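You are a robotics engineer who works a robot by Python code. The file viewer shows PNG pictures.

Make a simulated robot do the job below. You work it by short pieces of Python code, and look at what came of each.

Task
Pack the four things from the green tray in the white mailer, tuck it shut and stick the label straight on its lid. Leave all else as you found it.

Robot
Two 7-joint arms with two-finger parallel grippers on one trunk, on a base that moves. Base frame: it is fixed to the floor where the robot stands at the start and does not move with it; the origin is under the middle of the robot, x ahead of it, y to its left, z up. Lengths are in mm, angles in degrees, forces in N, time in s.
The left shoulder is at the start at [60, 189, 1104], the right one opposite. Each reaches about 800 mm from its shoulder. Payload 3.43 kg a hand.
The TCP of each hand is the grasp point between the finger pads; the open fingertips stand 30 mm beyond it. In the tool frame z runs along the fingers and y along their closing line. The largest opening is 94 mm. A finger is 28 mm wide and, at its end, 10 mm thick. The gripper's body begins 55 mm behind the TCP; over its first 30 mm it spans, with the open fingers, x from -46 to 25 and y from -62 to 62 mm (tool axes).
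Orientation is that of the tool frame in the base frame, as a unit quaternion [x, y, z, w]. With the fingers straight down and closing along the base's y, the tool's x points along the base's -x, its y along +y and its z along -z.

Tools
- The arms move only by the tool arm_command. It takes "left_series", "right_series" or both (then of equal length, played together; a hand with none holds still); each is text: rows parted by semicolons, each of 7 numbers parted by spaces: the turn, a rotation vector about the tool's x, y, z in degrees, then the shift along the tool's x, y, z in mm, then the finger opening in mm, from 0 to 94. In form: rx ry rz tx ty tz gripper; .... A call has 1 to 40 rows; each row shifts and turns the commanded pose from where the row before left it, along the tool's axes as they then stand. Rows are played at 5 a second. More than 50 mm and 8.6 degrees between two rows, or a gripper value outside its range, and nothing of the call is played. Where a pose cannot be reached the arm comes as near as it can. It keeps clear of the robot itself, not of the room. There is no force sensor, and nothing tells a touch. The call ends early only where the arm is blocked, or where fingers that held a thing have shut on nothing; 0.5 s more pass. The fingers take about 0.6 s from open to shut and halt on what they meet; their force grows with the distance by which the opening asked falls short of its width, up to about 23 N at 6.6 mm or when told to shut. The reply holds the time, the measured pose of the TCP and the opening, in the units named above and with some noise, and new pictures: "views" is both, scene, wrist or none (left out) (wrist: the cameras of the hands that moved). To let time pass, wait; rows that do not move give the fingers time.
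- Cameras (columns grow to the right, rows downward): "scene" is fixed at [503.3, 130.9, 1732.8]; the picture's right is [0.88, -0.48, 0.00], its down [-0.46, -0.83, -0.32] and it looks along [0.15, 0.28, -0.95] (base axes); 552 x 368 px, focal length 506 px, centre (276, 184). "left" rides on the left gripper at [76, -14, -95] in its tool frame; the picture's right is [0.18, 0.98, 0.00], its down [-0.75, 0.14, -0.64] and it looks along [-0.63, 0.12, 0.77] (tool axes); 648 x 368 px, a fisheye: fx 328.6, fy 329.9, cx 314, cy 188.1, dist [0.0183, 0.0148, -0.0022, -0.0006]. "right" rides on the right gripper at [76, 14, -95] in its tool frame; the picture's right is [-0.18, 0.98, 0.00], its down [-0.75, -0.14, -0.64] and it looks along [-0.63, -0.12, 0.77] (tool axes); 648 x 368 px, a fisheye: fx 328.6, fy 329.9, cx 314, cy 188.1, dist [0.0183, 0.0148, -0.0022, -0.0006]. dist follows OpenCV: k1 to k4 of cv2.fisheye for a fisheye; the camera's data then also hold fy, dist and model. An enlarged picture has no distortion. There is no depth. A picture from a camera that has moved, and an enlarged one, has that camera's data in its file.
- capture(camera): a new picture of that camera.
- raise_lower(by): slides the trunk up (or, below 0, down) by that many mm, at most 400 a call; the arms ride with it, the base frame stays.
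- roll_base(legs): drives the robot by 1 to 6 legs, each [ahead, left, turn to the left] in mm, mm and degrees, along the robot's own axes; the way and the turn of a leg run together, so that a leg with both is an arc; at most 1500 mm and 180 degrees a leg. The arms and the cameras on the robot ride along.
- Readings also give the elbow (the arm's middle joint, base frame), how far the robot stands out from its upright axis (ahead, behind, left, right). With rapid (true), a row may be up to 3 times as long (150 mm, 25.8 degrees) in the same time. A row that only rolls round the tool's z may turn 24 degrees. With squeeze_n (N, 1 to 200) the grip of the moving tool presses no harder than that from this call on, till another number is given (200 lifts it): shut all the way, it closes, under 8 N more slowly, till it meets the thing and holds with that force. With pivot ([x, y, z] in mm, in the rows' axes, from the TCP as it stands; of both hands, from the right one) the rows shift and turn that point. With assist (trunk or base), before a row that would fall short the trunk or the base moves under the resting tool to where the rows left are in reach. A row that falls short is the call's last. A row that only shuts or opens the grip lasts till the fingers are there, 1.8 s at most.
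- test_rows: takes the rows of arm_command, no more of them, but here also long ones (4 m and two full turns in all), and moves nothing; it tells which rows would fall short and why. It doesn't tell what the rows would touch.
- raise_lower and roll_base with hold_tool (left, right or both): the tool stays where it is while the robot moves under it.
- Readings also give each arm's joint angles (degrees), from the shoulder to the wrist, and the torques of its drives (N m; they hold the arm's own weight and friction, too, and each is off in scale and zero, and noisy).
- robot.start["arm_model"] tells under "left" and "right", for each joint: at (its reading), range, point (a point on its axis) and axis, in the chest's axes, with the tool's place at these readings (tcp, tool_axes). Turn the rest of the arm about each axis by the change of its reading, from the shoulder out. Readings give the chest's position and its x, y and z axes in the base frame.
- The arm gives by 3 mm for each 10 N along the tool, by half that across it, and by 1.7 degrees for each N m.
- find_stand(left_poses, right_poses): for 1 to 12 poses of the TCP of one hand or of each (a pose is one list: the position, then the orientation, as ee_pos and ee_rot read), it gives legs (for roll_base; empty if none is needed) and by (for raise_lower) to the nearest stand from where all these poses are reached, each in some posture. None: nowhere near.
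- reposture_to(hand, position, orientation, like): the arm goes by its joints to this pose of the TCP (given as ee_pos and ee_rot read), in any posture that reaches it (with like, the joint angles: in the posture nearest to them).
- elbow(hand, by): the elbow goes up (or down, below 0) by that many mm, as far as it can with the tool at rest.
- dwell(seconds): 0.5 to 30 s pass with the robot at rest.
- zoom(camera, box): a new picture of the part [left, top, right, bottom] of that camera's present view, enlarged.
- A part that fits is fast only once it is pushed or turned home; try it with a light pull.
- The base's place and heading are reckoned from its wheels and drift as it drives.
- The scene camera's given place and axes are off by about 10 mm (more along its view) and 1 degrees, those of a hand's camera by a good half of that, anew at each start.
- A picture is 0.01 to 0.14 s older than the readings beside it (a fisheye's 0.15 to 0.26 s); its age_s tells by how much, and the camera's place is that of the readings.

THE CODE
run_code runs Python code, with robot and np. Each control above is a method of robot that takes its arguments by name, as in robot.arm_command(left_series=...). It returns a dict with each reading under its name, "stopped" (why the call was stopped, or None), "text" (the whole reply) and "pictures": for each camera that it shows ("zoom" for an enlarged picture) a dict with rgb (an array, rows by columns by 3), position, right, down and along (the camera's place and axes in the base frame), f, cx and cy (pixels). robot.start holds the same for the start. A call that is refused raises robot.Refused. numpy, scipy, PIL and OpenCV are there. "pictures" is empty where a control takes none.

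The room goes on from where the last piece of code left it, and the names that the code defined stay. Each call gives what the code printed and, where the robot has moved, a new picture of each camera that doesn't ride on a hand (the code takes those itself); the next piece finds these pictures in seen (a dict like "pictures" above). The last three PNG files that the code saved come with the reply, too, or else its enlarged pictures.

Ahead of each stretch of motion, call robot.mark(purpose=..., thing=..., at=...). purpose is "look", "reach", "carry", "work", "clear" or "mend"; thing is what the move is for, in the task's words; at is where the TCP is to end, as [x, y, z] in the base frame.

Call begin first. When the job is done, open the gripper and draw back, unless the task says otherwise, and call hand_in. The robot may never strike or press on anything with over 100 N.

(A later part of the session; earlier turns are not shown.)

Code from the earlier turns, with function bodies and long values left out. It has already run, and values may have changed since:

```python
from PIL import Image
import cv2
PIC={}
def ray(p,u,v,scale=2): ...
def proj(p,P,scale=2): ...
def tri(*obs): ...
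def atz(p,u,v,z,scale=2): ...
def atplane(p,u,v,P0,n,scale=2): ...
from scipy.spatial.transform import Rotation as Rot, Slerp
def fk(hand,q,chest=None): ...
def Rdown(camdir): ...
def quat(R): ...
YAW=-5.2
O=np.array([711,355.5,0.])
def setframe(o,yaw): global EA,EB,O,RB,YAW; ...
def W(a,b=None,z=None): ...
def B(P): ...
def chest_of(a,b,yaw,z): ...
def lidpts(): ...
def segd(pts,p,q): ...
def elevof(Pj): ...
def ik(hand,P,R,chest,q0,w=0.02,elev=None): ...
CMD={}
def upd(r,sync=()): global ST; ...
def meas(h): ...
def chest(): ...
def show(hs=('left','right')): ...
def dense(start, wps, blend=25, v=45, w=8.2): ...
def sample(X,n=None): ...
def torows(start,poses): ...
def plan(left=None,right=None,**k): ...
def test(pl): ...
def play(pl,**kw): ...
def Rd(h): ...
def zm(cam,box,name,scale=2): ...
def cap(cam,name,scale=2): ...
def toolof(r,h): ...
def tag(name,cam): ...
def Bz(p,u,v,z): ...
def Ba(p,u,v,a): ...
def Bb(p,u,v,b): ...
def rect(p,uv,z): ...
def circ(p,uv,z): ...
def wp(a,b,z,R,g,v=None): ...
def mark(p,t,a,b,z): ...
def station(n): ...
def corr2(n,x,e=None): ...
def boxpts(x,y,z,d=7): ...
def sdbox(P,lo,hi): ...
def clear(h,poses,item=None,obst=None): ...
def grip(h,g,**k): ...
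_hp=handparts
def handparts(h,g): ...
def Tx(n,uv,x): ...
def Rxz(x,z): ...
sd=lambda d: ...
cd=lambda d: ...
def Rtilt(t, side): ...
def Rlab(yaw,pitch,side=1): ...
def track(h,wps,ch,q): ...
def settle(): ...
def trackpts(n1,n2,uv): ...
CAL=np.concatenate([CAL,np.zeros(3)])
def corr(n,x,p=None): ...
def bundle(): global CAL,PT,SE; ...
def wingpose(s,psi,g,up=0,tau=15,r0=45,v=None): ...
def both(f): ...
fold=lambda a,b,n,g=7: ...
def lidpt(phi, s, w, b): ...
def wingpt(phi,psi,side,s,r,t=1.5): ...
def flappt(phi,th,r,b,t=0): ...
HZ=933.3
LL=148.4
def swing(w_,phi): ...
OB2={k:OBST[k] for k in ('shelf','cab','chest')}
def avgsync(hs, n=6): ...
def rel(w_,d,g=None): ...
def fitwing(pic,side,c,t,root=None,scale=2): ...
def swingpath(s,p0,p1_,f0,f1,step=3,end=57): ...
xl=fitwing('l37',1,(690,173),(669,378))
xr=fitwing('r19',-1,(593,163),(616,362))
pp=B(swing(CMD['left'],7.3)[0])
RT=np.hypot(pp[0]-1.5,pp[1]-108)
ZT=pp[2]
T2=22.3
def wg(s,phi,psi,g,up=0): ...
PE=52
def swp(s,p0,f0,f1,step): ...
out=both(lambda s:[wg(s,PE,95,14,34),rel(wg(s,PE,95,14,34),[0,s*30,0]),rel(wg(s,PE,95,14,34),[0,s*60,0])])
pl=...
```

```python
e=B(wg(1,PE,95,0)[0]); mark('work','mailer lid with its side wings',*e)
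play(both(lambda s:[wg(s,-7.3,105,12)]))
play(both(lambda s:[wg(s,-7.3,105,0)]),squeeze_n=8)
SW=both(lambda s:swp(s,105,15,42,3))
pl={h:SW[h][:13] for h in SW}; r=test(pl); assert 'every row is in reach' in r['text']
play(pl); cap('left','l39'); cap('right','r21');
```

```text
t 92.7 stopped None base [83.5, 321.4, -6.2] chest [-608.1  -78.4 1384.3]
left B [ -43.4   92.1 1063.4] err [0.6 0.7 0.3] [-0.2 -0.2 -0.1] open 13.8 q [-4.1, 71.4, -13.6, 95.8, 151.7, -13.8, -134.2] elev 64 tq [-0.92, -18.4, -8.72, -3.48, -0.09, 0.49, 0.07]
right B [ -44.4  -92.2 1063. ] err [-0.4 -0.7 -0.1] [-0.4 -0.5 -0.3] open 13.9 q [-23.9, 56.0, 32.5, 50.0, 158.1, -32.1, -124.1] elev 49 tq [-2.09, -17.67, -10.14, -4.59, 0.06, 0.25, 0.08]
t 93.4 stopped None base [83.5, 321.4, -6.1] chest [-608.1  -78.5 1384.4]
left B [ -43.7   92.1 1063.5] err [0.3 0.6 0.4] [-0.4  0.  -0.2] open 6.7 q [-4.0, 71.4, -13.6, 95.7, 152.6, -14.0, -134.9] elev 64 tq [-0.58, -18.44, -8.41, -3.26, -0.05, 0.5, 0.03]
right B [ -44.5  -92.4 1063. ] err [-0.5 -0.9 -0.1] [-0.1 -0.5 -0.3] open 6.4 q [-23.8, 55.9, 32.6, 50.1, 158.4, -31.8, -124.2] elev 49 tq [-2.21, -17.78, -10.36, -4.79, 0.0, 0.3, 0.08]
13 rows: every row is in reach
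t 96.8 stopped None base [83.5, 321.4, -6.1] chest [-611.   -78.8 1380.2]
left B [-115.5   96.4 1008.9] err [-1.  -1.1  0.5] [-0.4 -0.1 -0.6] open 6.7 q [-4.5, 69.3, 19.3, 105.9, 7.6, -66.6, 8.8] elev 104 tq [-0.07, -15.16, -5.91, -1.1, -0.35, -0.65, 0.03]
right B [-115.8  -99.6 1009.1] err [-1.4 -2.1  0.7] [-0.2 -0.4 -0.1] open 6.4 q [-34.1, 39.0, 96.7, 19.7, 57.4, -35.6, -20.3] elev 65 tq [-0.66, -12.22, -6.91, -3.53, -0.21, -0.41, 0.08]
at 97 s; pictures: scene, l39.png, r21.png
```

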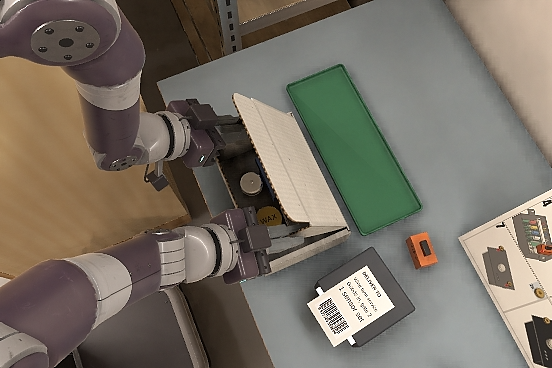

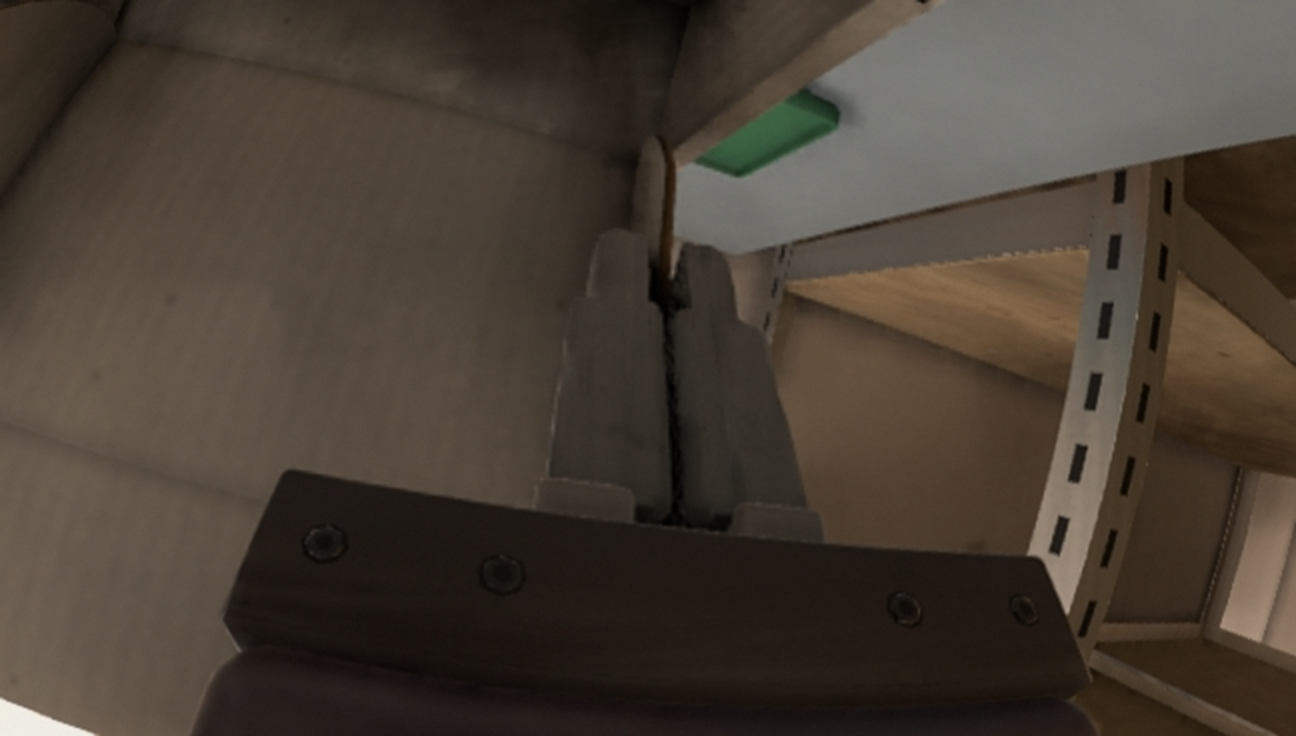

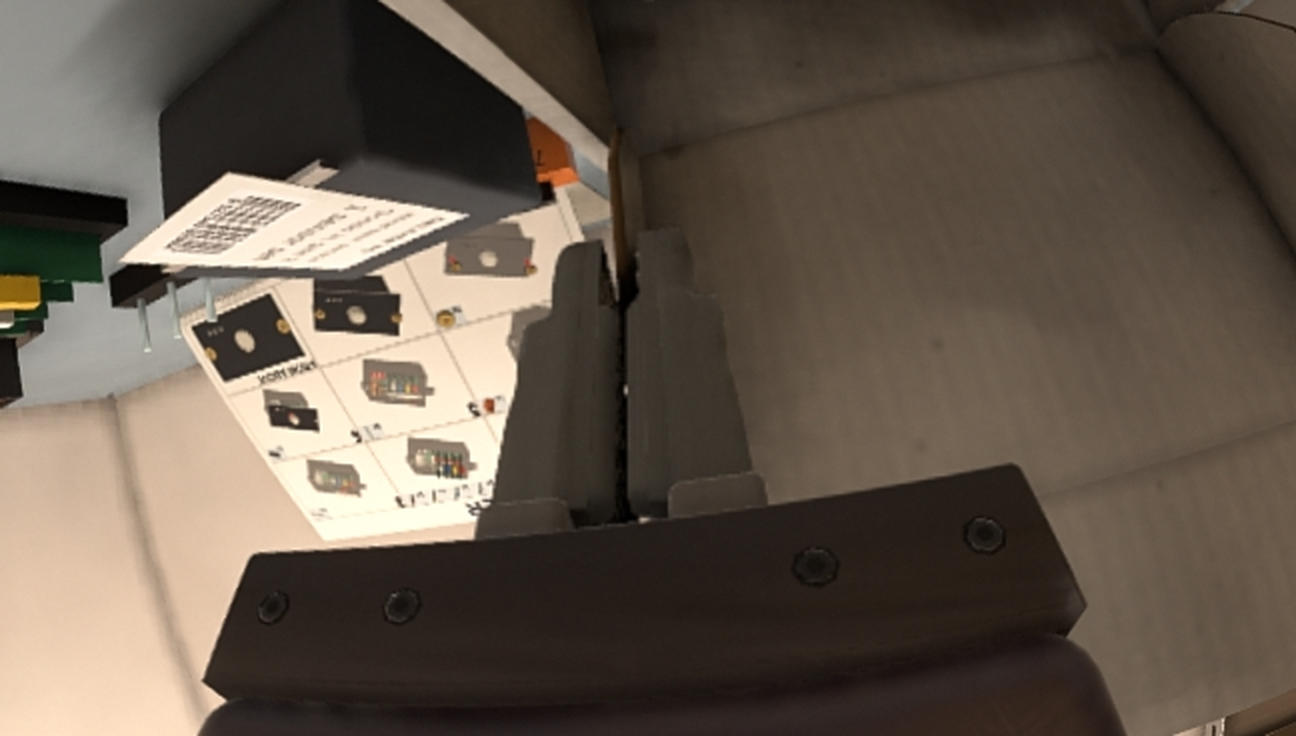

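```python
pl={h:SW[h][13:] for h in SW}; r=test(pl); assert 'every row is in reach' in r['text']
play(pl); settle(); cap('left','l40'); cap('right','r22'); zm('scene',[160,100,400,290],'s13');
```

```text
8 rows: every row is in reach
t 99.3 stopped None base [83.6, 321.4, -6.1] chest [-610.7  -79.8 1384.8]
left B [-134.5  101.   959.2] err [ 0.  -1.5  0.2] [-0.1 -0.3  0.1] open 6.7 q [-3.2, 92.1, 23.9, 85.9, 5.4, -96.3, 6.3] elev 112 tq [-0.61, -13.68, -3.65, -0.23, -0.21, -1.06, 0.06]
right B [-133.4 -103.3  959.2] err [ 1.2 -0.8  0.2] [-0.2 -0.5 -0.4] open 6.4 q [-38.8, 73.6, 73.4, 25.3, 42.3, -69.1, -1.4] elev 82 tq [-1.04, -13.4, -4.24, -1.9, -0.35, -0.58, 0.11]
s13 1.94 times; it has an f, cx and cy of its own 979.1 268.3 162.7 (368, 552, 3)
at 100 s; pictures: scene, l40.png, r22.png, s13.png
```

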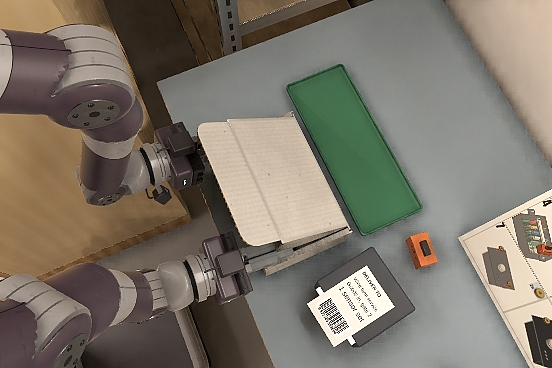

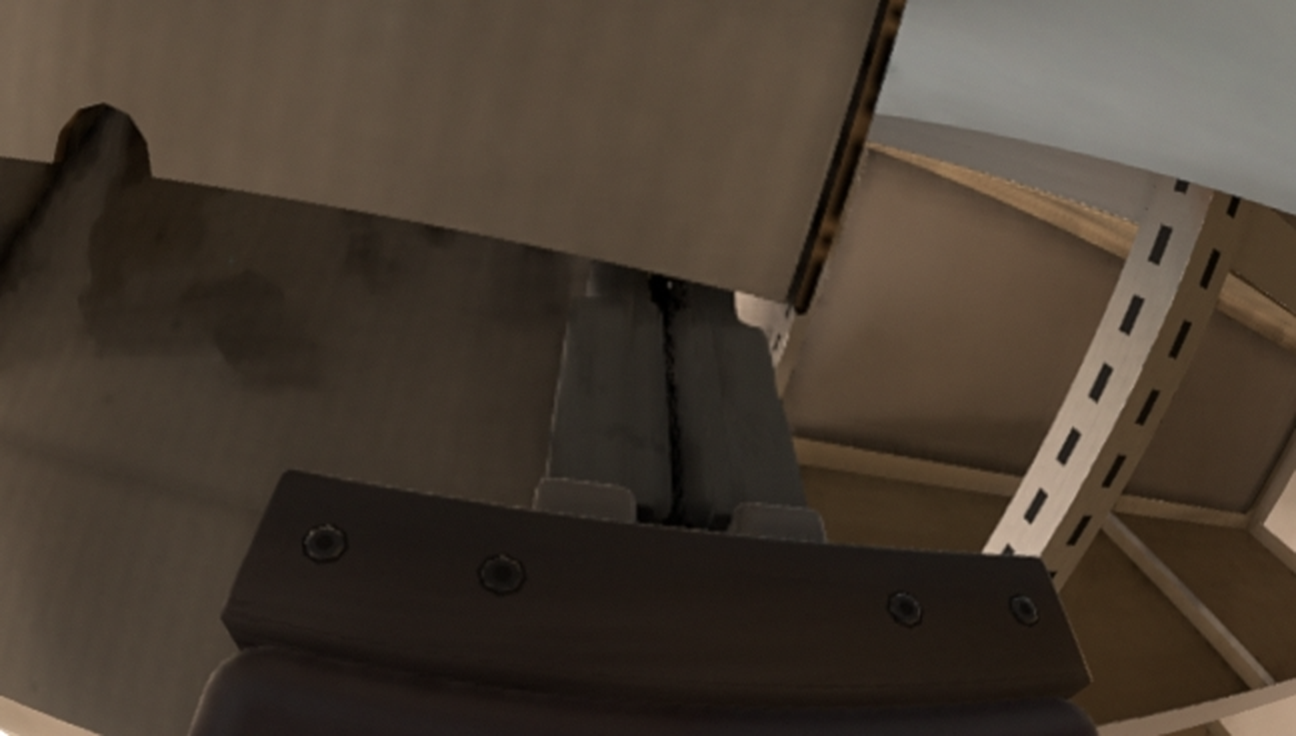

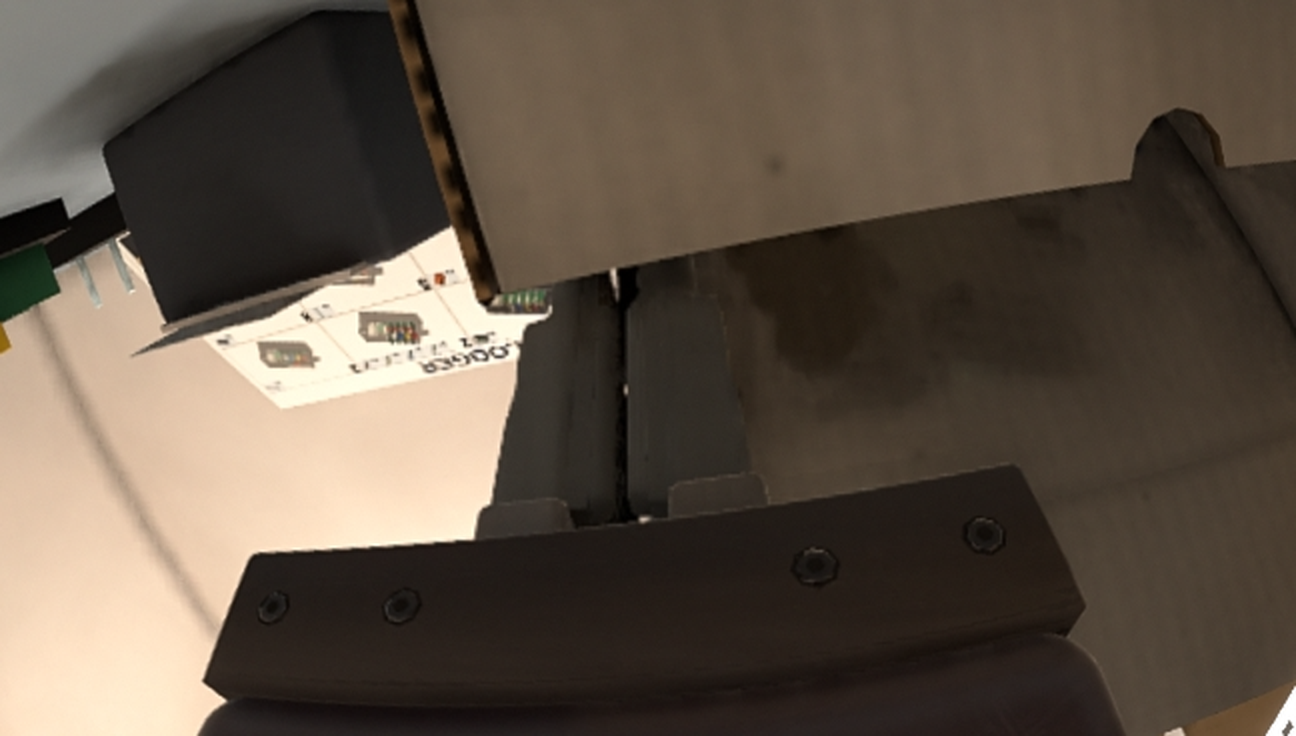

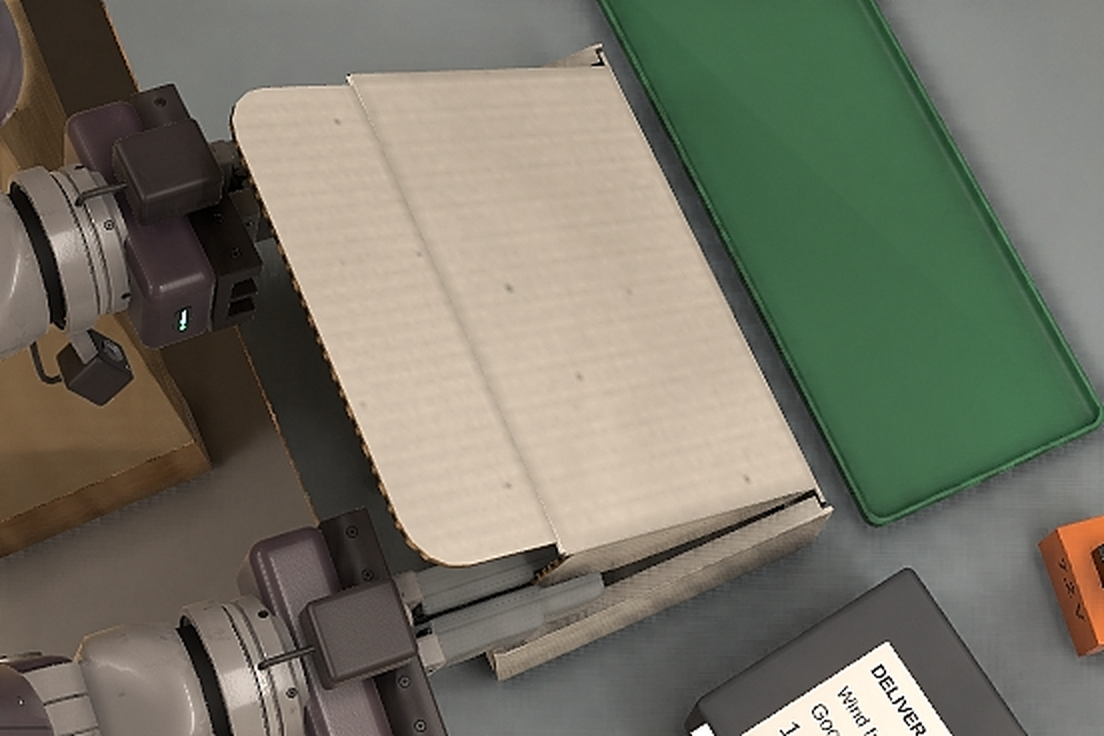

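```python
zm('scene',[240,190,390,290],'s14'); zm('scene',[190,90,340,190],'s15')
def fingerpts(g,k):
    P=[]
    for z,t,hw in [(30,6.5,12),(29,8,13),(27,9,13.6),(24,9.4,14)]+[(z,9.4,14) for z in (19,14,9,4)]+[(z,13.5,14) for z in np.arange(2,-33,-5)]+[(z,16,16) for z in (-34,-41,-48,-54)]:
        for x in np.linspace(-1,1,7): P+=[[x*14,k*g/2,z],[x*(hw-2),k*(g/2+t),z]]
        for x in (-1,1): P+=[[x*hw,k*(g/2+t-2.5),z],[x*14,k*(g/2+3),z]]
    return np.array(P)
def handparts(h,g):
    D=_hp(h,g); D['body']=boxpts((-26,26),(-49,49),(-110,-54)); D['f+']=fingerpts(g,1); D['f-']=fingerpts(g,-1); return D
def tolid(Y,phi):
    d=Y-np.array([1.5,0,HZ]); return np.stack([-d[:,0]*sd(phi)+d[:,2]*cd(phi),-d[:,0]*cd(phi)-d[:,2]*sd(phi),d[:,1]],1)
def toflap(Y,phi,th):
    L=tolid(Y,phi); s=L[:,0]-LL; return np.stack([s*cd(th)+L[:,1]*sd(th),-s*sd(th)+L[:,1]*cd(th),L[:,2]],1)
def dlid(Y,phi): return sdbox(tolid(Y,phi),[0,-1.5,-109.5],[LL+1,1.5,109.5])
def dflap(Y,phi,th): return sdbox(toflap(Y,phi,th),[0,-1.5,-103],[66.5,1.5,103])
def cloud(h,p): return {n:(X@p[1].T+p[0]-O)@RB for n,X in handparts(h,p[2]).items()}
def interp(start,poses,k=3):
    out=[]; prev=start
    for p in poses:
        sl=Slerp([0,1],Rot.from_matrix([prev[1],p[1]]))
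        out+=[[prev[0]+(p[0]-prev[0])*s,sl(s).as_matrix(),p[2]] for s in np.arange(1,k+1)/k]; prev=p
    return out
def clearlid(h,poses,phi,th):
    o=[]
    for i,p in enumerate(interp(CMD[h],poses)):
        C=cloud(h,p); o.append(min((min(dlid(Y,phi).min(),dflap(Y,phi,th).min()),n) for n,Y in C.items()))
    print('lid clearance by row',[(round(float(m[0])),m[1]) for m in [min(o[i:i+3]) for i in range(0,len(o),3)]])
RH=Rxz([cd(130),sd(130),0],[0,-sd(14),-cd(14)])
def onlid(phi,s,b,R,g=0,gap=0):
    X=np.vstack([fingerpts(g,1),fingerpts(g,-1)])@R.T@RB; n=np.array([cd(phi),0,sd(phi)])
    c=X[np.argmin(X@n)]; tip=np.array([0,0,30.])@R.T@RB
    p=lidpt(phi,s,-1.5-gap,b)-tip+n*((tip-c)@n); return wp(*p,R,g)
o1=wg(1,PE,95,14,36)
wl=[o1+[22],rel(o1,[-6,36,6],14)+[30],wp(-175,145,1075,Rxz([cd(165),sd(165),-1],[sd(48),-0.1,-cd(48)]),14),wp(-110,115,1095,Rxz([cd(140),sd(140),0],[sd(14),-sd(12),-cd(14)]),14),onlid(52,105,70,RH,14,22)]
pl=plan(left=wl,blend=18); clearlid('left',pl['left'],52,0); clear('left',pl['left'],obst=OB2); test(pl);
```

```text
s14 3.68 times; it has an f, cx and cy of its own 1860.4 132.5 -22.1 (368, 552, 3)
s15 3.68 times; it has an f, cx and cy of its own 1860.4 316.5 345.9 (368, 552, 3)
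lid clearance by row [(39, 'f-'), (44, 'f-'), (49, 'f-'), (44, 'f-'), (33, 'f-'), (22, 'f-'), (19, 'f-'), (19, 'f-'), (15, 'f-'), (13, 'f-'), (13, 'f-'), (17, 'f-'), (23, 'f-'), (23, 'f-'), (22, 'f-')]
clear {'shelf': (np.float64(103.2), 'wrist', 10), 'cab': (np.float64(79.7), 'wrist', 9), 'chest': (np.float64(-19.1), 'wrist', 6), 'wallL': (np.float64(4.8), 'f+', 0), 'wallR': (np.float64(166.8), 'body', 0), 'front': (np.float64(15.0), 'f+', 0), 'table': (np.float64(53.4), 'cam', 0), 'disp': (np.float64(229.4), 'f-', 14), 'label': (np.float64(256.2), 'body', 0)}
15 rows: every row is in reach
at 100 s; pictures: scene, s14.png, s15.png
```

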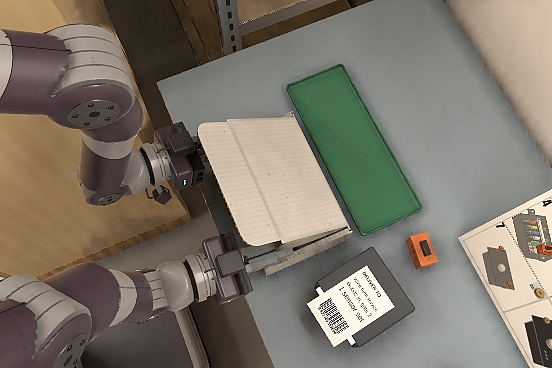

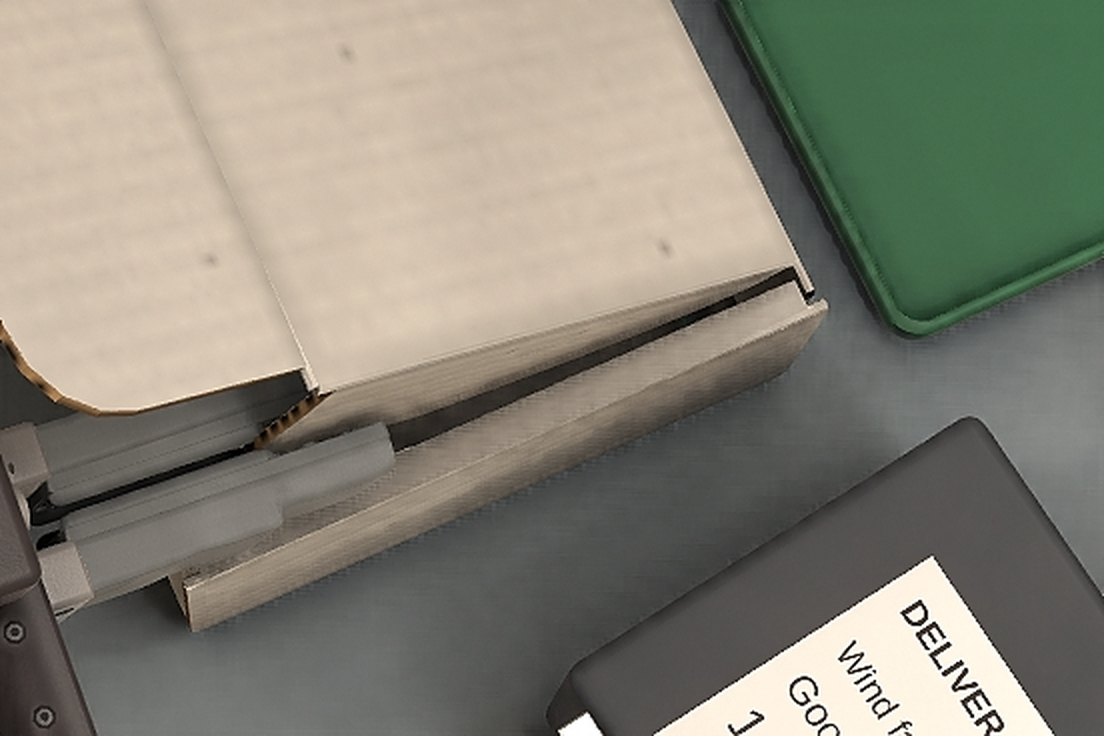

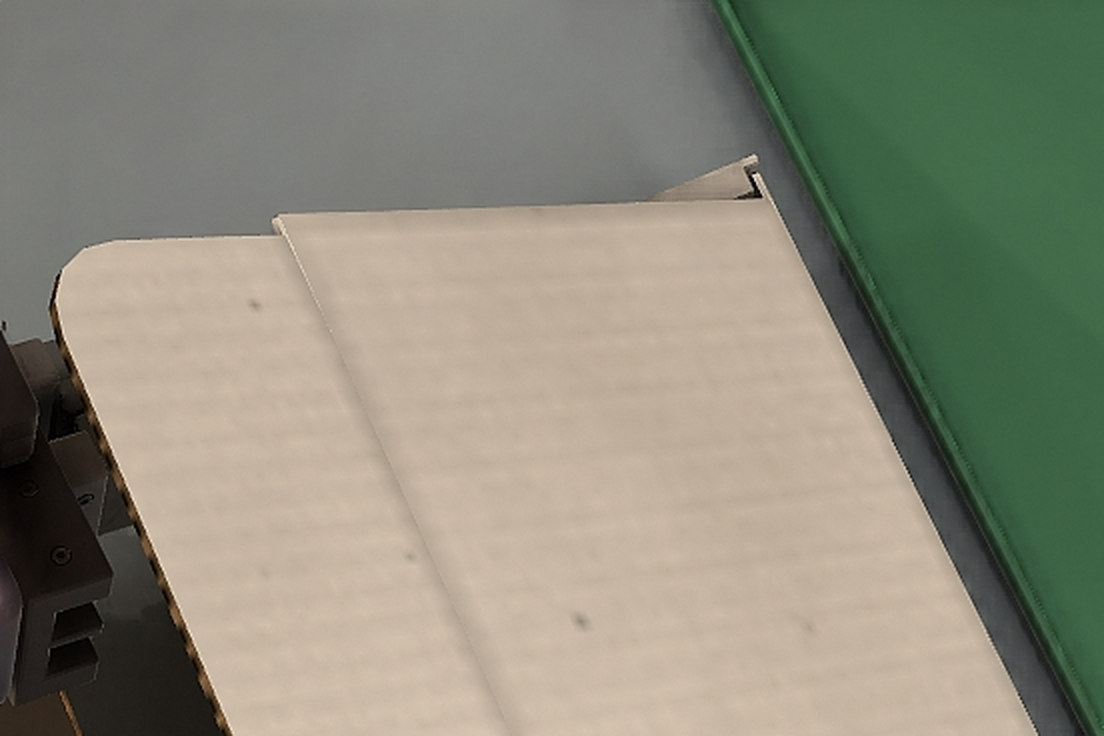

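```python
def phi_of(P): return np.degrees(np.arctan2(1.5-P[0],P[2]-HZ)).round(1), np.hypot(1.5-P[0],P[2]-HZ).round(1)
print(phi_of(Bb('s14',312,392,-108)),phi_of(Bb('s15',277,217,109)),Bz('s14',192,631,859),Bz('s2',186,632,859),Bz('s14',828,305,934),Bz('s15',755,155,934))
OB2['chest']=([-640,-300,1150],[-445,150,1310])
mark('reach','top of the mailer lid',*B(onlid(52,105,70,RH,14)[0]))
grip('left',14)
pl=plan(left=wl+[onlid(52,105,70,RH,14,1)+[12]],blend=18); play(pl); settle(); cap('left','l41'); zm('scene',[160,100,400,290],'s16');
```

```text
(np.float64(50.9), np.float64(155.4)) (np.float64(53.6), np.float64(147.4)) [-151.7 -117.5  859. ] [-153.1 -117.1  859. ] [   3.3 -118.3  934. ] [  2.9 119.9 934. ]
t 100.1 stopped None base [83.5, 321.4, -6.1] chest [-610.7  -79.8 1384.8]
left B [-134.4  100.9  959.5] err [ 0.2 -1.5  0.5] [-0.1 -0.1 -0.1] open 14.5 q [-3.2, 92.0, 23.9, 86.0, 5.5, -96.2, 6.3] elev 112 tq [-0.56, -14.44, -4.0, -0.09, -0.31, -1.04, 0.06]
t 104.0 stopped None base [83.5, 321.4, -6.2] chest [-610.6  -77.9 1383.9]
left B [ -73.3   77.4 1038.3] err [-0.4  0.1  0.6] [-0.3 -0.4 -0.1] open 14.7 q [2.8, 77.6, -13.8, 87.2, -152.5, -32.2, 104.5] elev 61 tq [0.21, -18.71, -8.05, -2.92, 0.26, -0.05, 0.05]
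s16 1.94 times; it has an f, cx and cy of its own 979.1 268.3 162.7 (368, 552, 3)
at 104 s; pictures: scene, l41.png, s16.png
```

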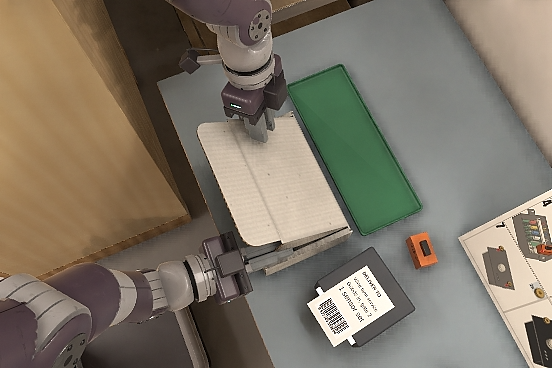

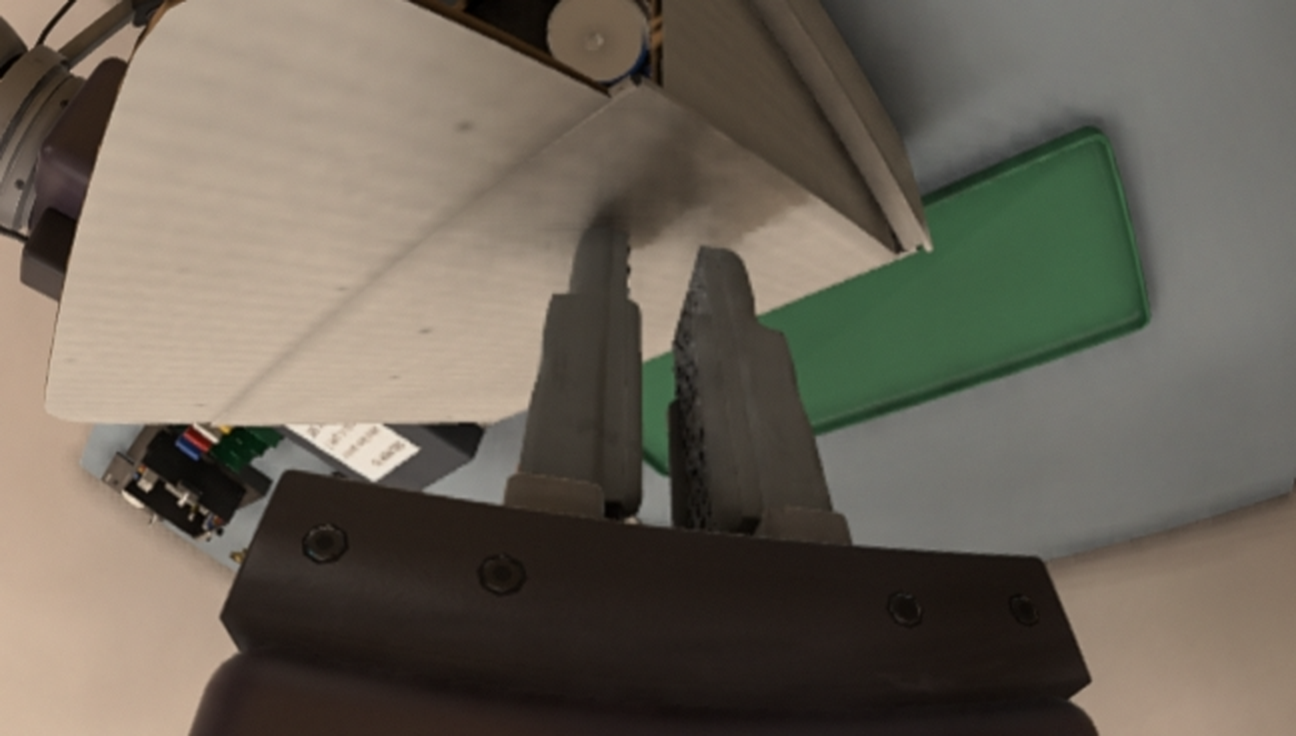

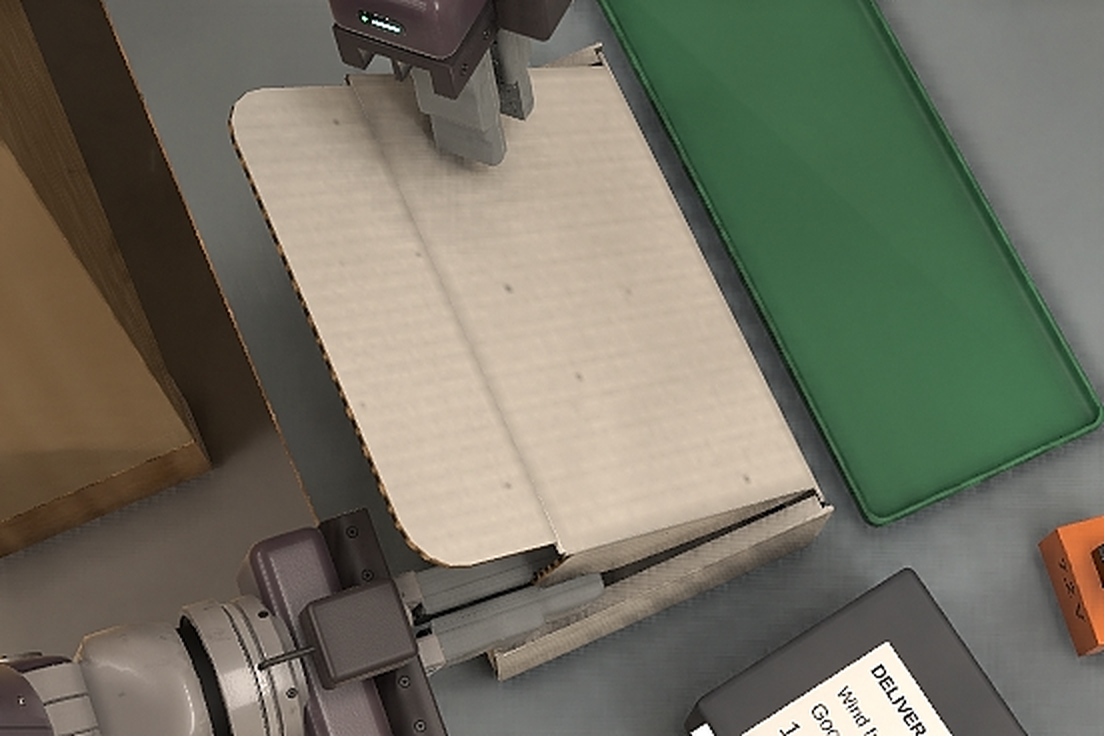

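```python
setframe(O+EA*1.0+EB*0.3,YAW)
TF=20; RF=Rxz([-1,0,0],[sd(TF),0,-cd(TF)]); GF=28; BF=-15
def onflap(phi,al,gap=0,rc=46.5):
    Rb=RB.T@RF
    if al<=90+TF: c=flappt(phi,al-phi,66.5,BF,-1.5); t=np.array([-14+66.5-rc,0,30+gap])
    else: c=flappt(phi,al-phi,rc,BF,-1.5); t=np.array([-14,0,30+gap])
    return wp(*(c-Rb@t),RF,GF)
o1=wg(-1,PE,95,14,36)
wr=[o1+[22],rel(o1,[-6,-36,8],14)+[30],wp(-185,-140,1085,Rxz([-1,0,-1],[sd(50),0,-cd(50)]),14),wp(-185,-85,1122,Rxz([-1,0,-1],[sd(33),0,-cd(33)]),20),onflap(54,54,12)]
pr=plan(right=wr,blend=18)['right']; n=len(pr)
plh=[onlid(np.interp(i,[2,8],[52,58]),105,70,RH,14) for i in range(n)]
clearlid('right',pr,52,0); clear('right',pr,obst=OB2)
FOLD=[onflap(58,a) for a in np.arange(58,166,7.6)]
test(dict(right=pr+FOLD,left=plh+[plh[-1]]*len(FOLD)))
from scipy.spatial import cKDTree
def handgap(pL,pR):
    return round(cKDTree(np.vstack(list(cloud('left',pL).values()))).query(np.vstack(list(cloud('right',pR).values())))[0].min(),1)
print([handgap(plh[-1],p) for p in pr[-3:]+FOLD[::2]], handgap(onlid(70,105,70,RH,14),onflap(70,176)))
for a in (58,80,110,135,165):
    C=cloud('right',onflap(58,a)); print(a,{k:round(dflap(Y,58,a-58).min()) for k,Y in C.items()})
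```

```text
lid clearance by row [(39, 'f+'), (44, 'f+'), (49, 'f+'), (41, 'f+'), (26, 'f+'), (17, 'f+'), (11, 'f+'), (6, 'f+'), (17, 'f+'), (14, 'f-'), (8, 'f+')]
clear {'shelf': (np.float64(284.0), 'body', 10), 'cab': (np.float64(263.7), 'body', 10), 'chest': (np.float64(39.5), 'wrist', 5), 'wallL': (np.float64(167.3), 'body', 0), 'wallR': (np.float64(4.8), 'f-', 0), 'front': (np.float64(14.8), 'f-', 0), 'table': (np.float64(54.2), 'cam', 0), 'disp': (np.float64(48.9), 'f-', 0), 'label': (np.float64(66.8), 'f-', 2)}
26 rows: every row is in reach
[np.float64(114.5), np.float64(80.9), np.float64(65.5), np.float64(69.4), np.float64(72.6), np.float64(72.4), np.float64(68.7), np.float64(65.6), np.float64(63.0), np.float64(58.4), np.float64(52.1)] 48.3
58 {'f+': 0, 'f-': 0, 'body': 84, 'blk': 105, 'cam': 131, 'wrist': 140}
80 {'f+': 1, 'f-': 1, 'body': 84, 'blk': 105, 'cam': 131, 'wrist': 140}
110 {'f+': 0, 'f-': 0, 'body': 84, 'blk': 100, 'cam': 131, 'wrist': 140}
135 {'f+': 0, 'f-': 0, 'body': 71, 'blk': 81, 'cam': 139, 'wrist': 121}
165 {'f+': 0, 'f-': 0, 'body': 48, 'blk': 62, 'cam': 128, 'wrist': 102}
at 104 s; pictures: scene
```

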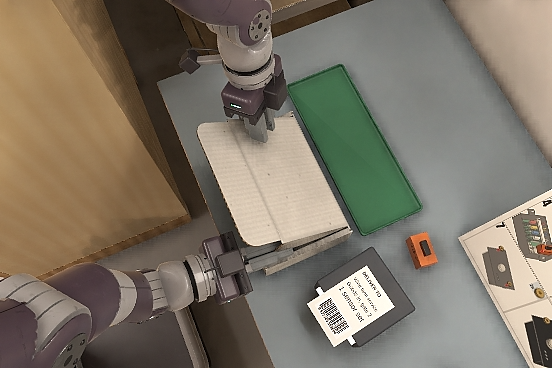

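```python
wr[-1]=onflap(58,58,7)+[25]
mark('reach','tuck flap of the mailer',*B(wr[-1][0]))
grip('right',14)
pr=plan(right=wr,blend=18)['right']; n=len(pr)
plh=[onlid(np.interp(i,[2,7],[52,58]),105,70,RH,14) for i in range(n)]
play(dict(right=pr,left=plh)); settle(); cap('left','l42'); cap('right','r23');
```

```text
t 105.0 stopped None base [83.6, 321.4, -6.1] chest [-608.7  -79.9 1384.7]
right B [-135.8 -103.9  958.5] err [-0.2 -1.1 -0.5] [-0.2 -0.3 -0.2] open 14.4 q [-38.8, 73.5, 73.4, 25.4, 42.4, -68.9, -1.5] elev 82 tq [-1.68, -14.08, -4.55, -2.48, -0.27, -1.11, 0.13]
t 108.5 stopped None base [83.5, 321.4, -6.1] chest [-608.2  -79.5 1384.9]
right B [-188.2  -15.7 1083.8] err [-1.2 -0.7 -1.5] [-0.4 -0.1 -0.3] open 26.1 q [-41.5, 48.6, 16.2, 98.4, 96.6, -13.6, -57.4] elev 73 tq [-0.93, -15.99, -8.08, -2.89, -0.1, -0.13, 0.12]
left B [ -81.7   76.6 1027.5] err [-0.1 -0.7 -0. ] [-0.3 -0.4 -0.1] open 14.5 q [2.8, 78.0, -13.1, 88.4, -150.4, -30.1, 102.2] elev 63 tq [0.16, -16.27, -6.9, -1.99, -0.19, -0.56, 0.05]
at 109 s; pictures: scene, l42.png, r23.png
```

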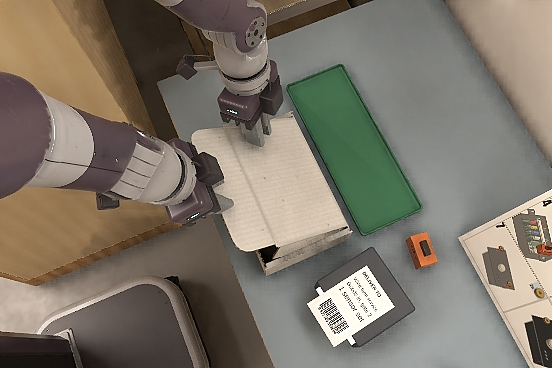

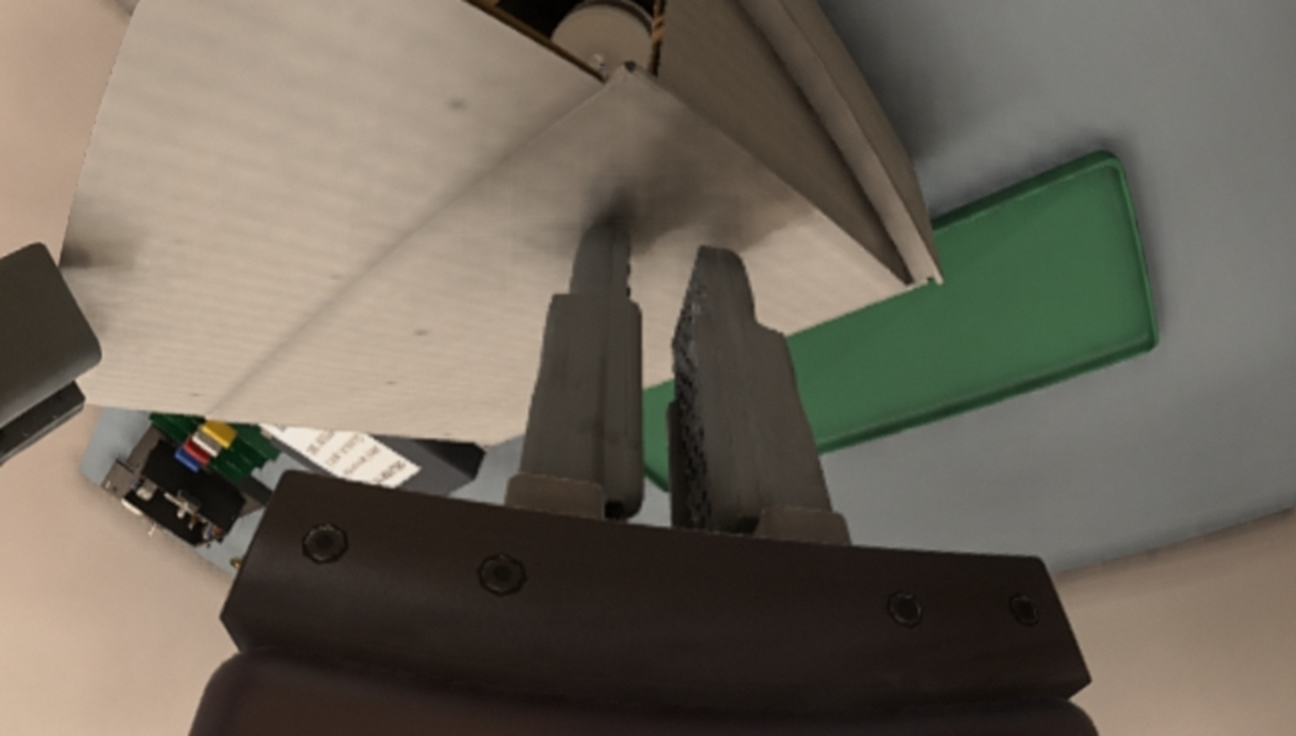

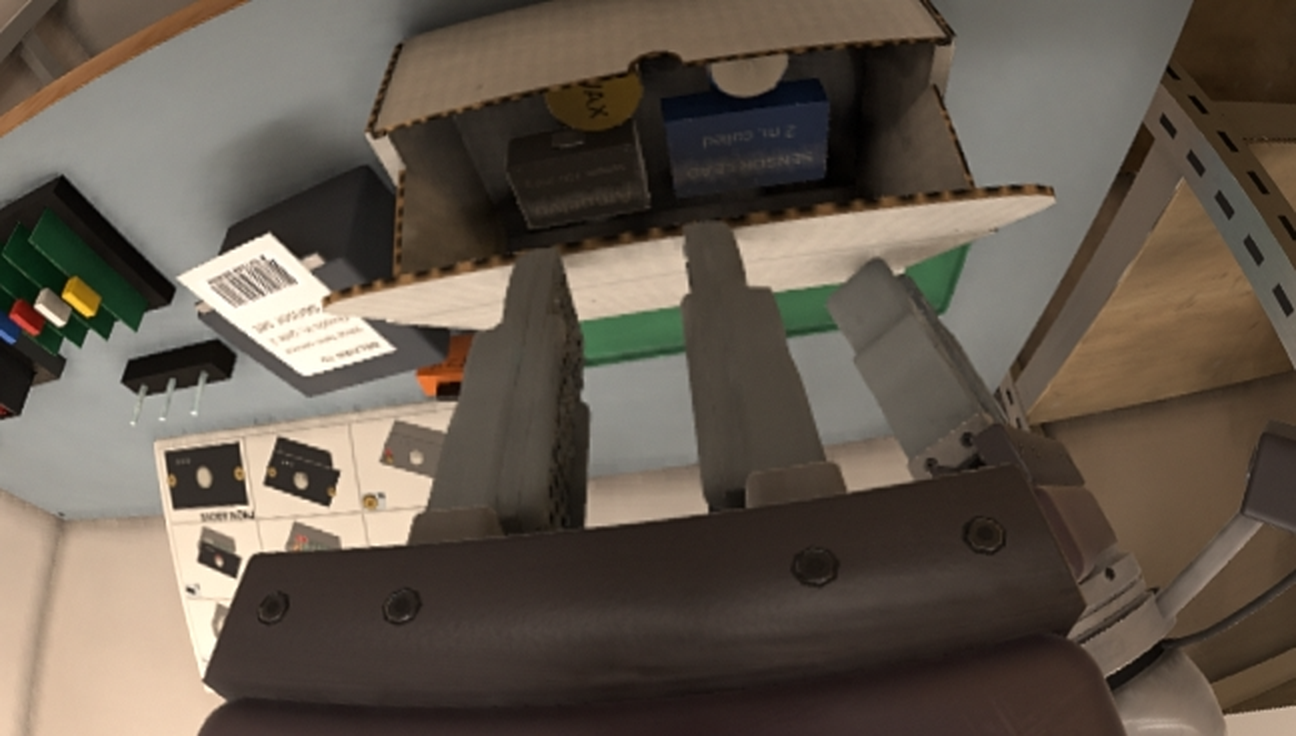

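```python
def overlay(name,phi,th,out=None):
    p=PIC[name]; im=cv2.resize(p['rgb'],None,fx=2,fy=2,interpolation=cv2.INTER_CUBIC).copy()
    def line(A,B_,c):
        uv=proj(p,W(np.linspace(A,B_,14)))
        for u in uv: cv2.circle(im,(int(u[0]),int(u[1])),2,c,-1)
    line(flappt(phi,th,66.5,-85),flappt(phi,th,66.5,85),(255,0,0)); line(flappt(phi,th,0,-108),flappt(phi,th,0,108),(0,0,255))
    for s in (1,-1): line(flappt(phi,th,0,103*s),flappt(phi,th,46,103*s),(255,0,0))
    line(np.array([-151.2,-117,932]),np.array([-151.2,117,932]),(0,200,0))
    Image.fromarray(im).save((out or name)+'_o.png')
def edge_az(*obs):
    # a line along b seen at one pixel in each of two or more pictures -> (a, z)
    A=np.zeros((2,2)); b=np.zeros(2)
    for o in obs:
        p,d=ray(*o); p=((p-O)@RB)[[0,2]]; d=(d@RB)[[0,2]]; d/=np.linalg.norm(d); M=np.eye(2)-np.outer(d,d); A+=M; b+=M@p
    return np.linalg.solve(A,b).round(1)
tip=edge_az(('l42',80,175),('r23',620,243)); mod=flappt(58,0,66.5,0,-1.5)[[0,2]]; print(tip,mod.round(1))
assert np.linalg.norm(tip-mod)<6
mark('work','tuck flap of the mailer',*B(onflap(58,165)[0]))
play(dict(right=[onflap(58,a) for a in np.arange(58,127,7.5)])); settle(); cap('left','l43'); cap('right','r24'); overlay('l43',58,67.5); overlay('r24',58,67.5); zm('scene',[160,100,400,290],'s17');
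```

```text
[-182.7 1047.1] [-180.  1048.5]
t 111.4 stopped None base [83.6, 321.4, -6.1] chest [-609.5  -78.  1385.3]
right B [-186.1  -14.8 1008.7] err [ 0.4  0.2 -0.9] [-0.2 -0.2 -0.1] open 29.3 q [-41.1, 55.2, 29.0, 82.2, 81.5, -13.3, -42.4] elev 76 tq [-0.83, -15.94, -7.8, -2.23, -0.06, -0.43, 0.08]
s17 1.94 times; it has an f, cx and cy of its own 979.1 268.3 162.7 (368, 552, 3)
at 112 s; pictures: scene, l43_o.png, r24_o.png, s17.png
```

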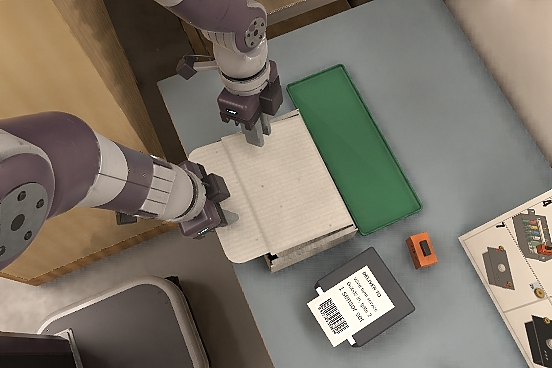

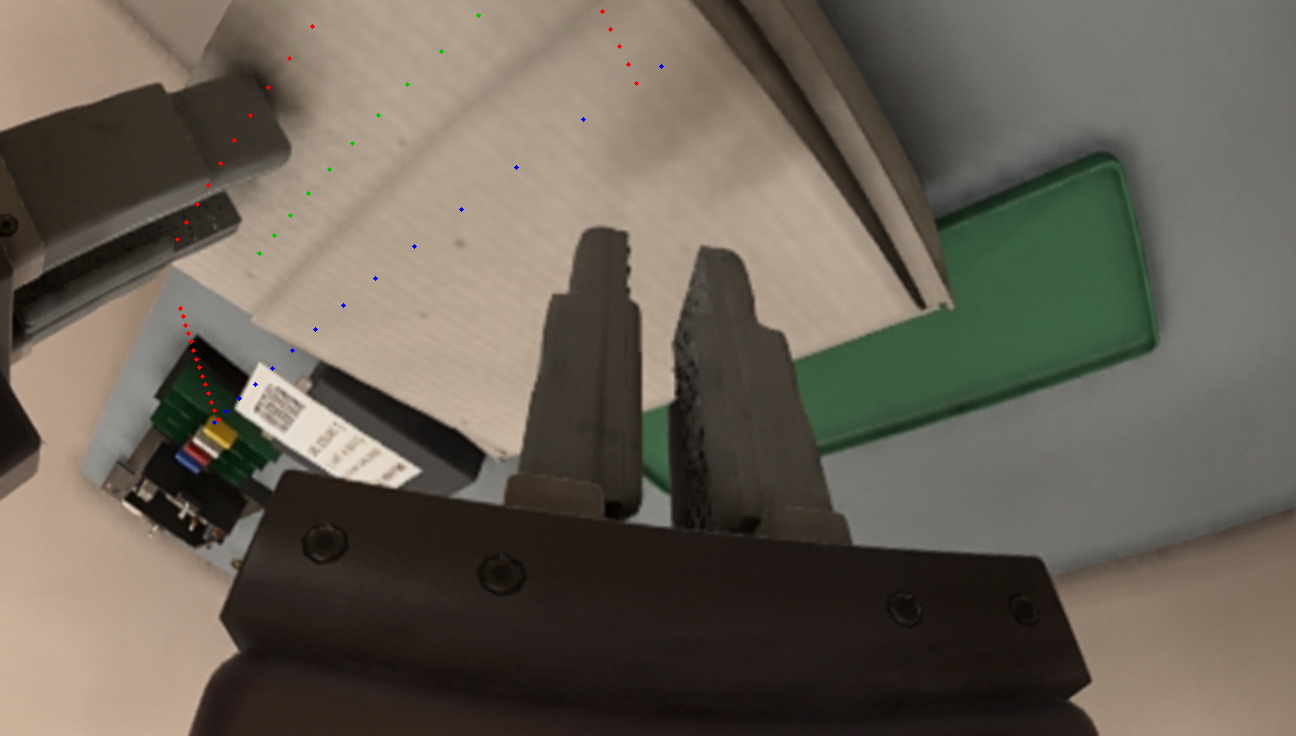

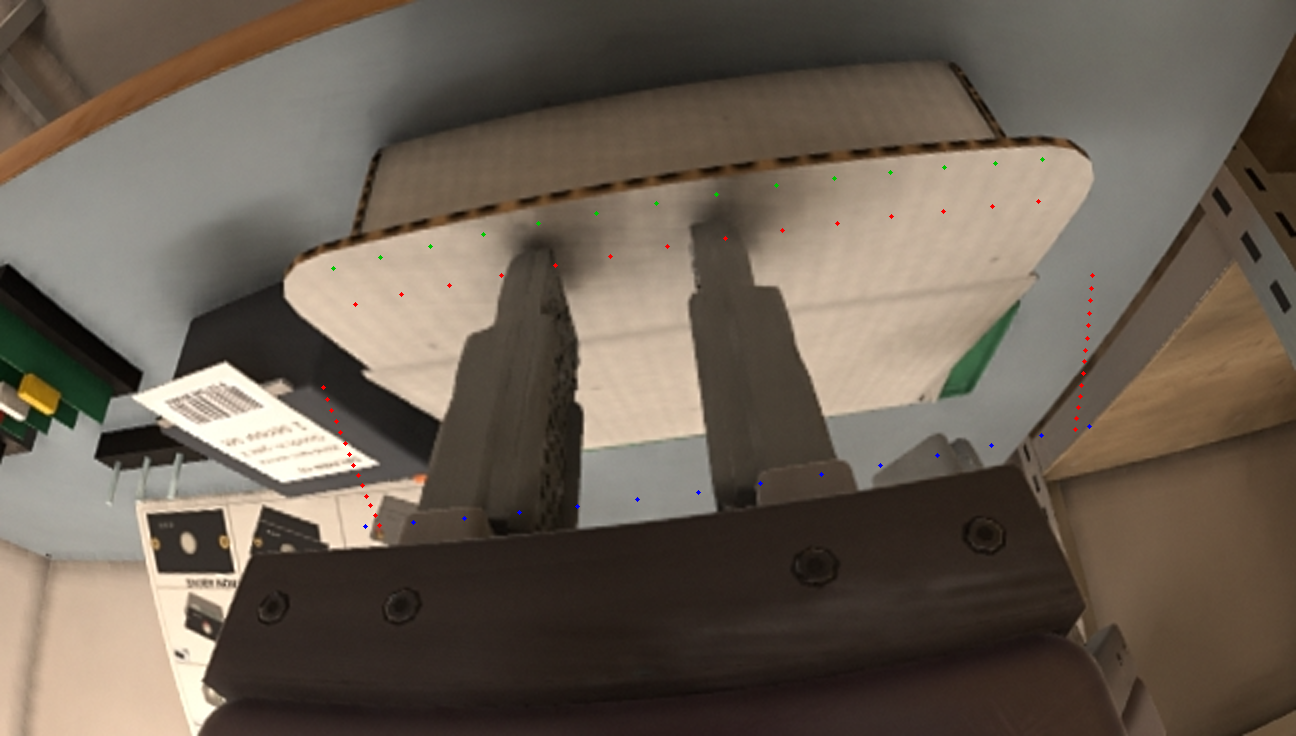

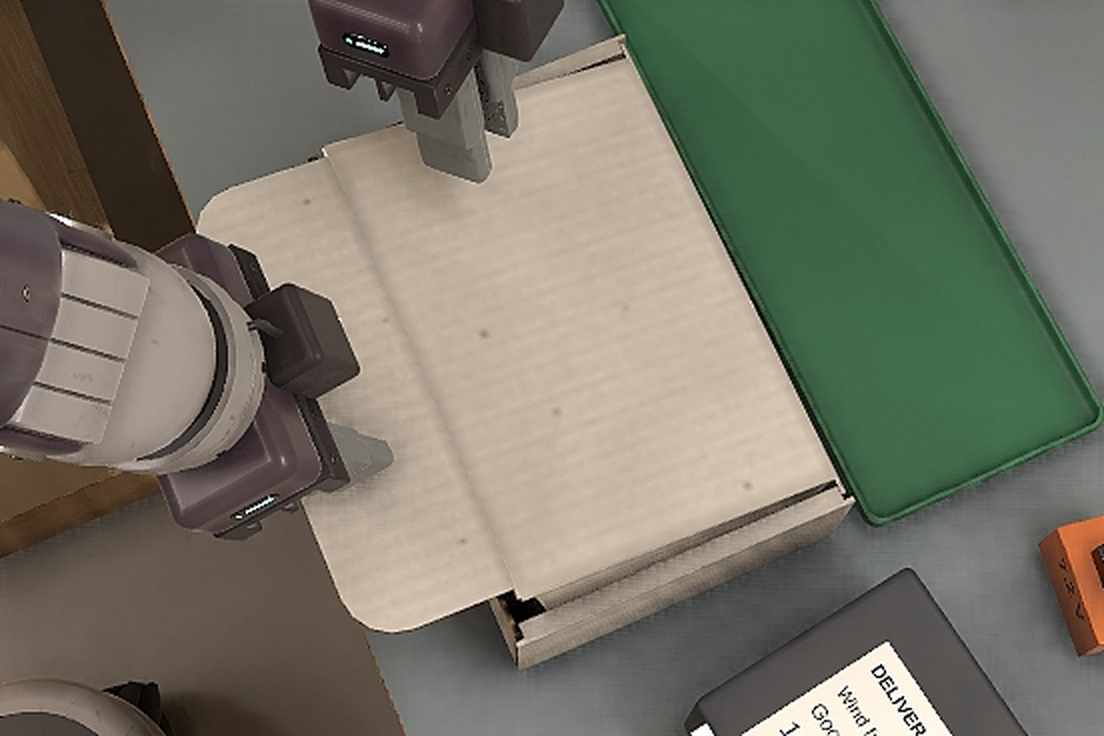

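```python
zm('scene',[215,190,365,290],'s18'); zm('scene',[180,90,330,190],'s19');
```

```text
s18 3.68 times; it has an f, cx and cy of its own 1860.4 224.5 -22.1 (368, 552, 3)
s19 3.68 times; it has an f, cx and cy of its own 1860.4 353.3 345.9 (368, 552, 3)
at 112 s; pictures: s18.png, s19.png
```

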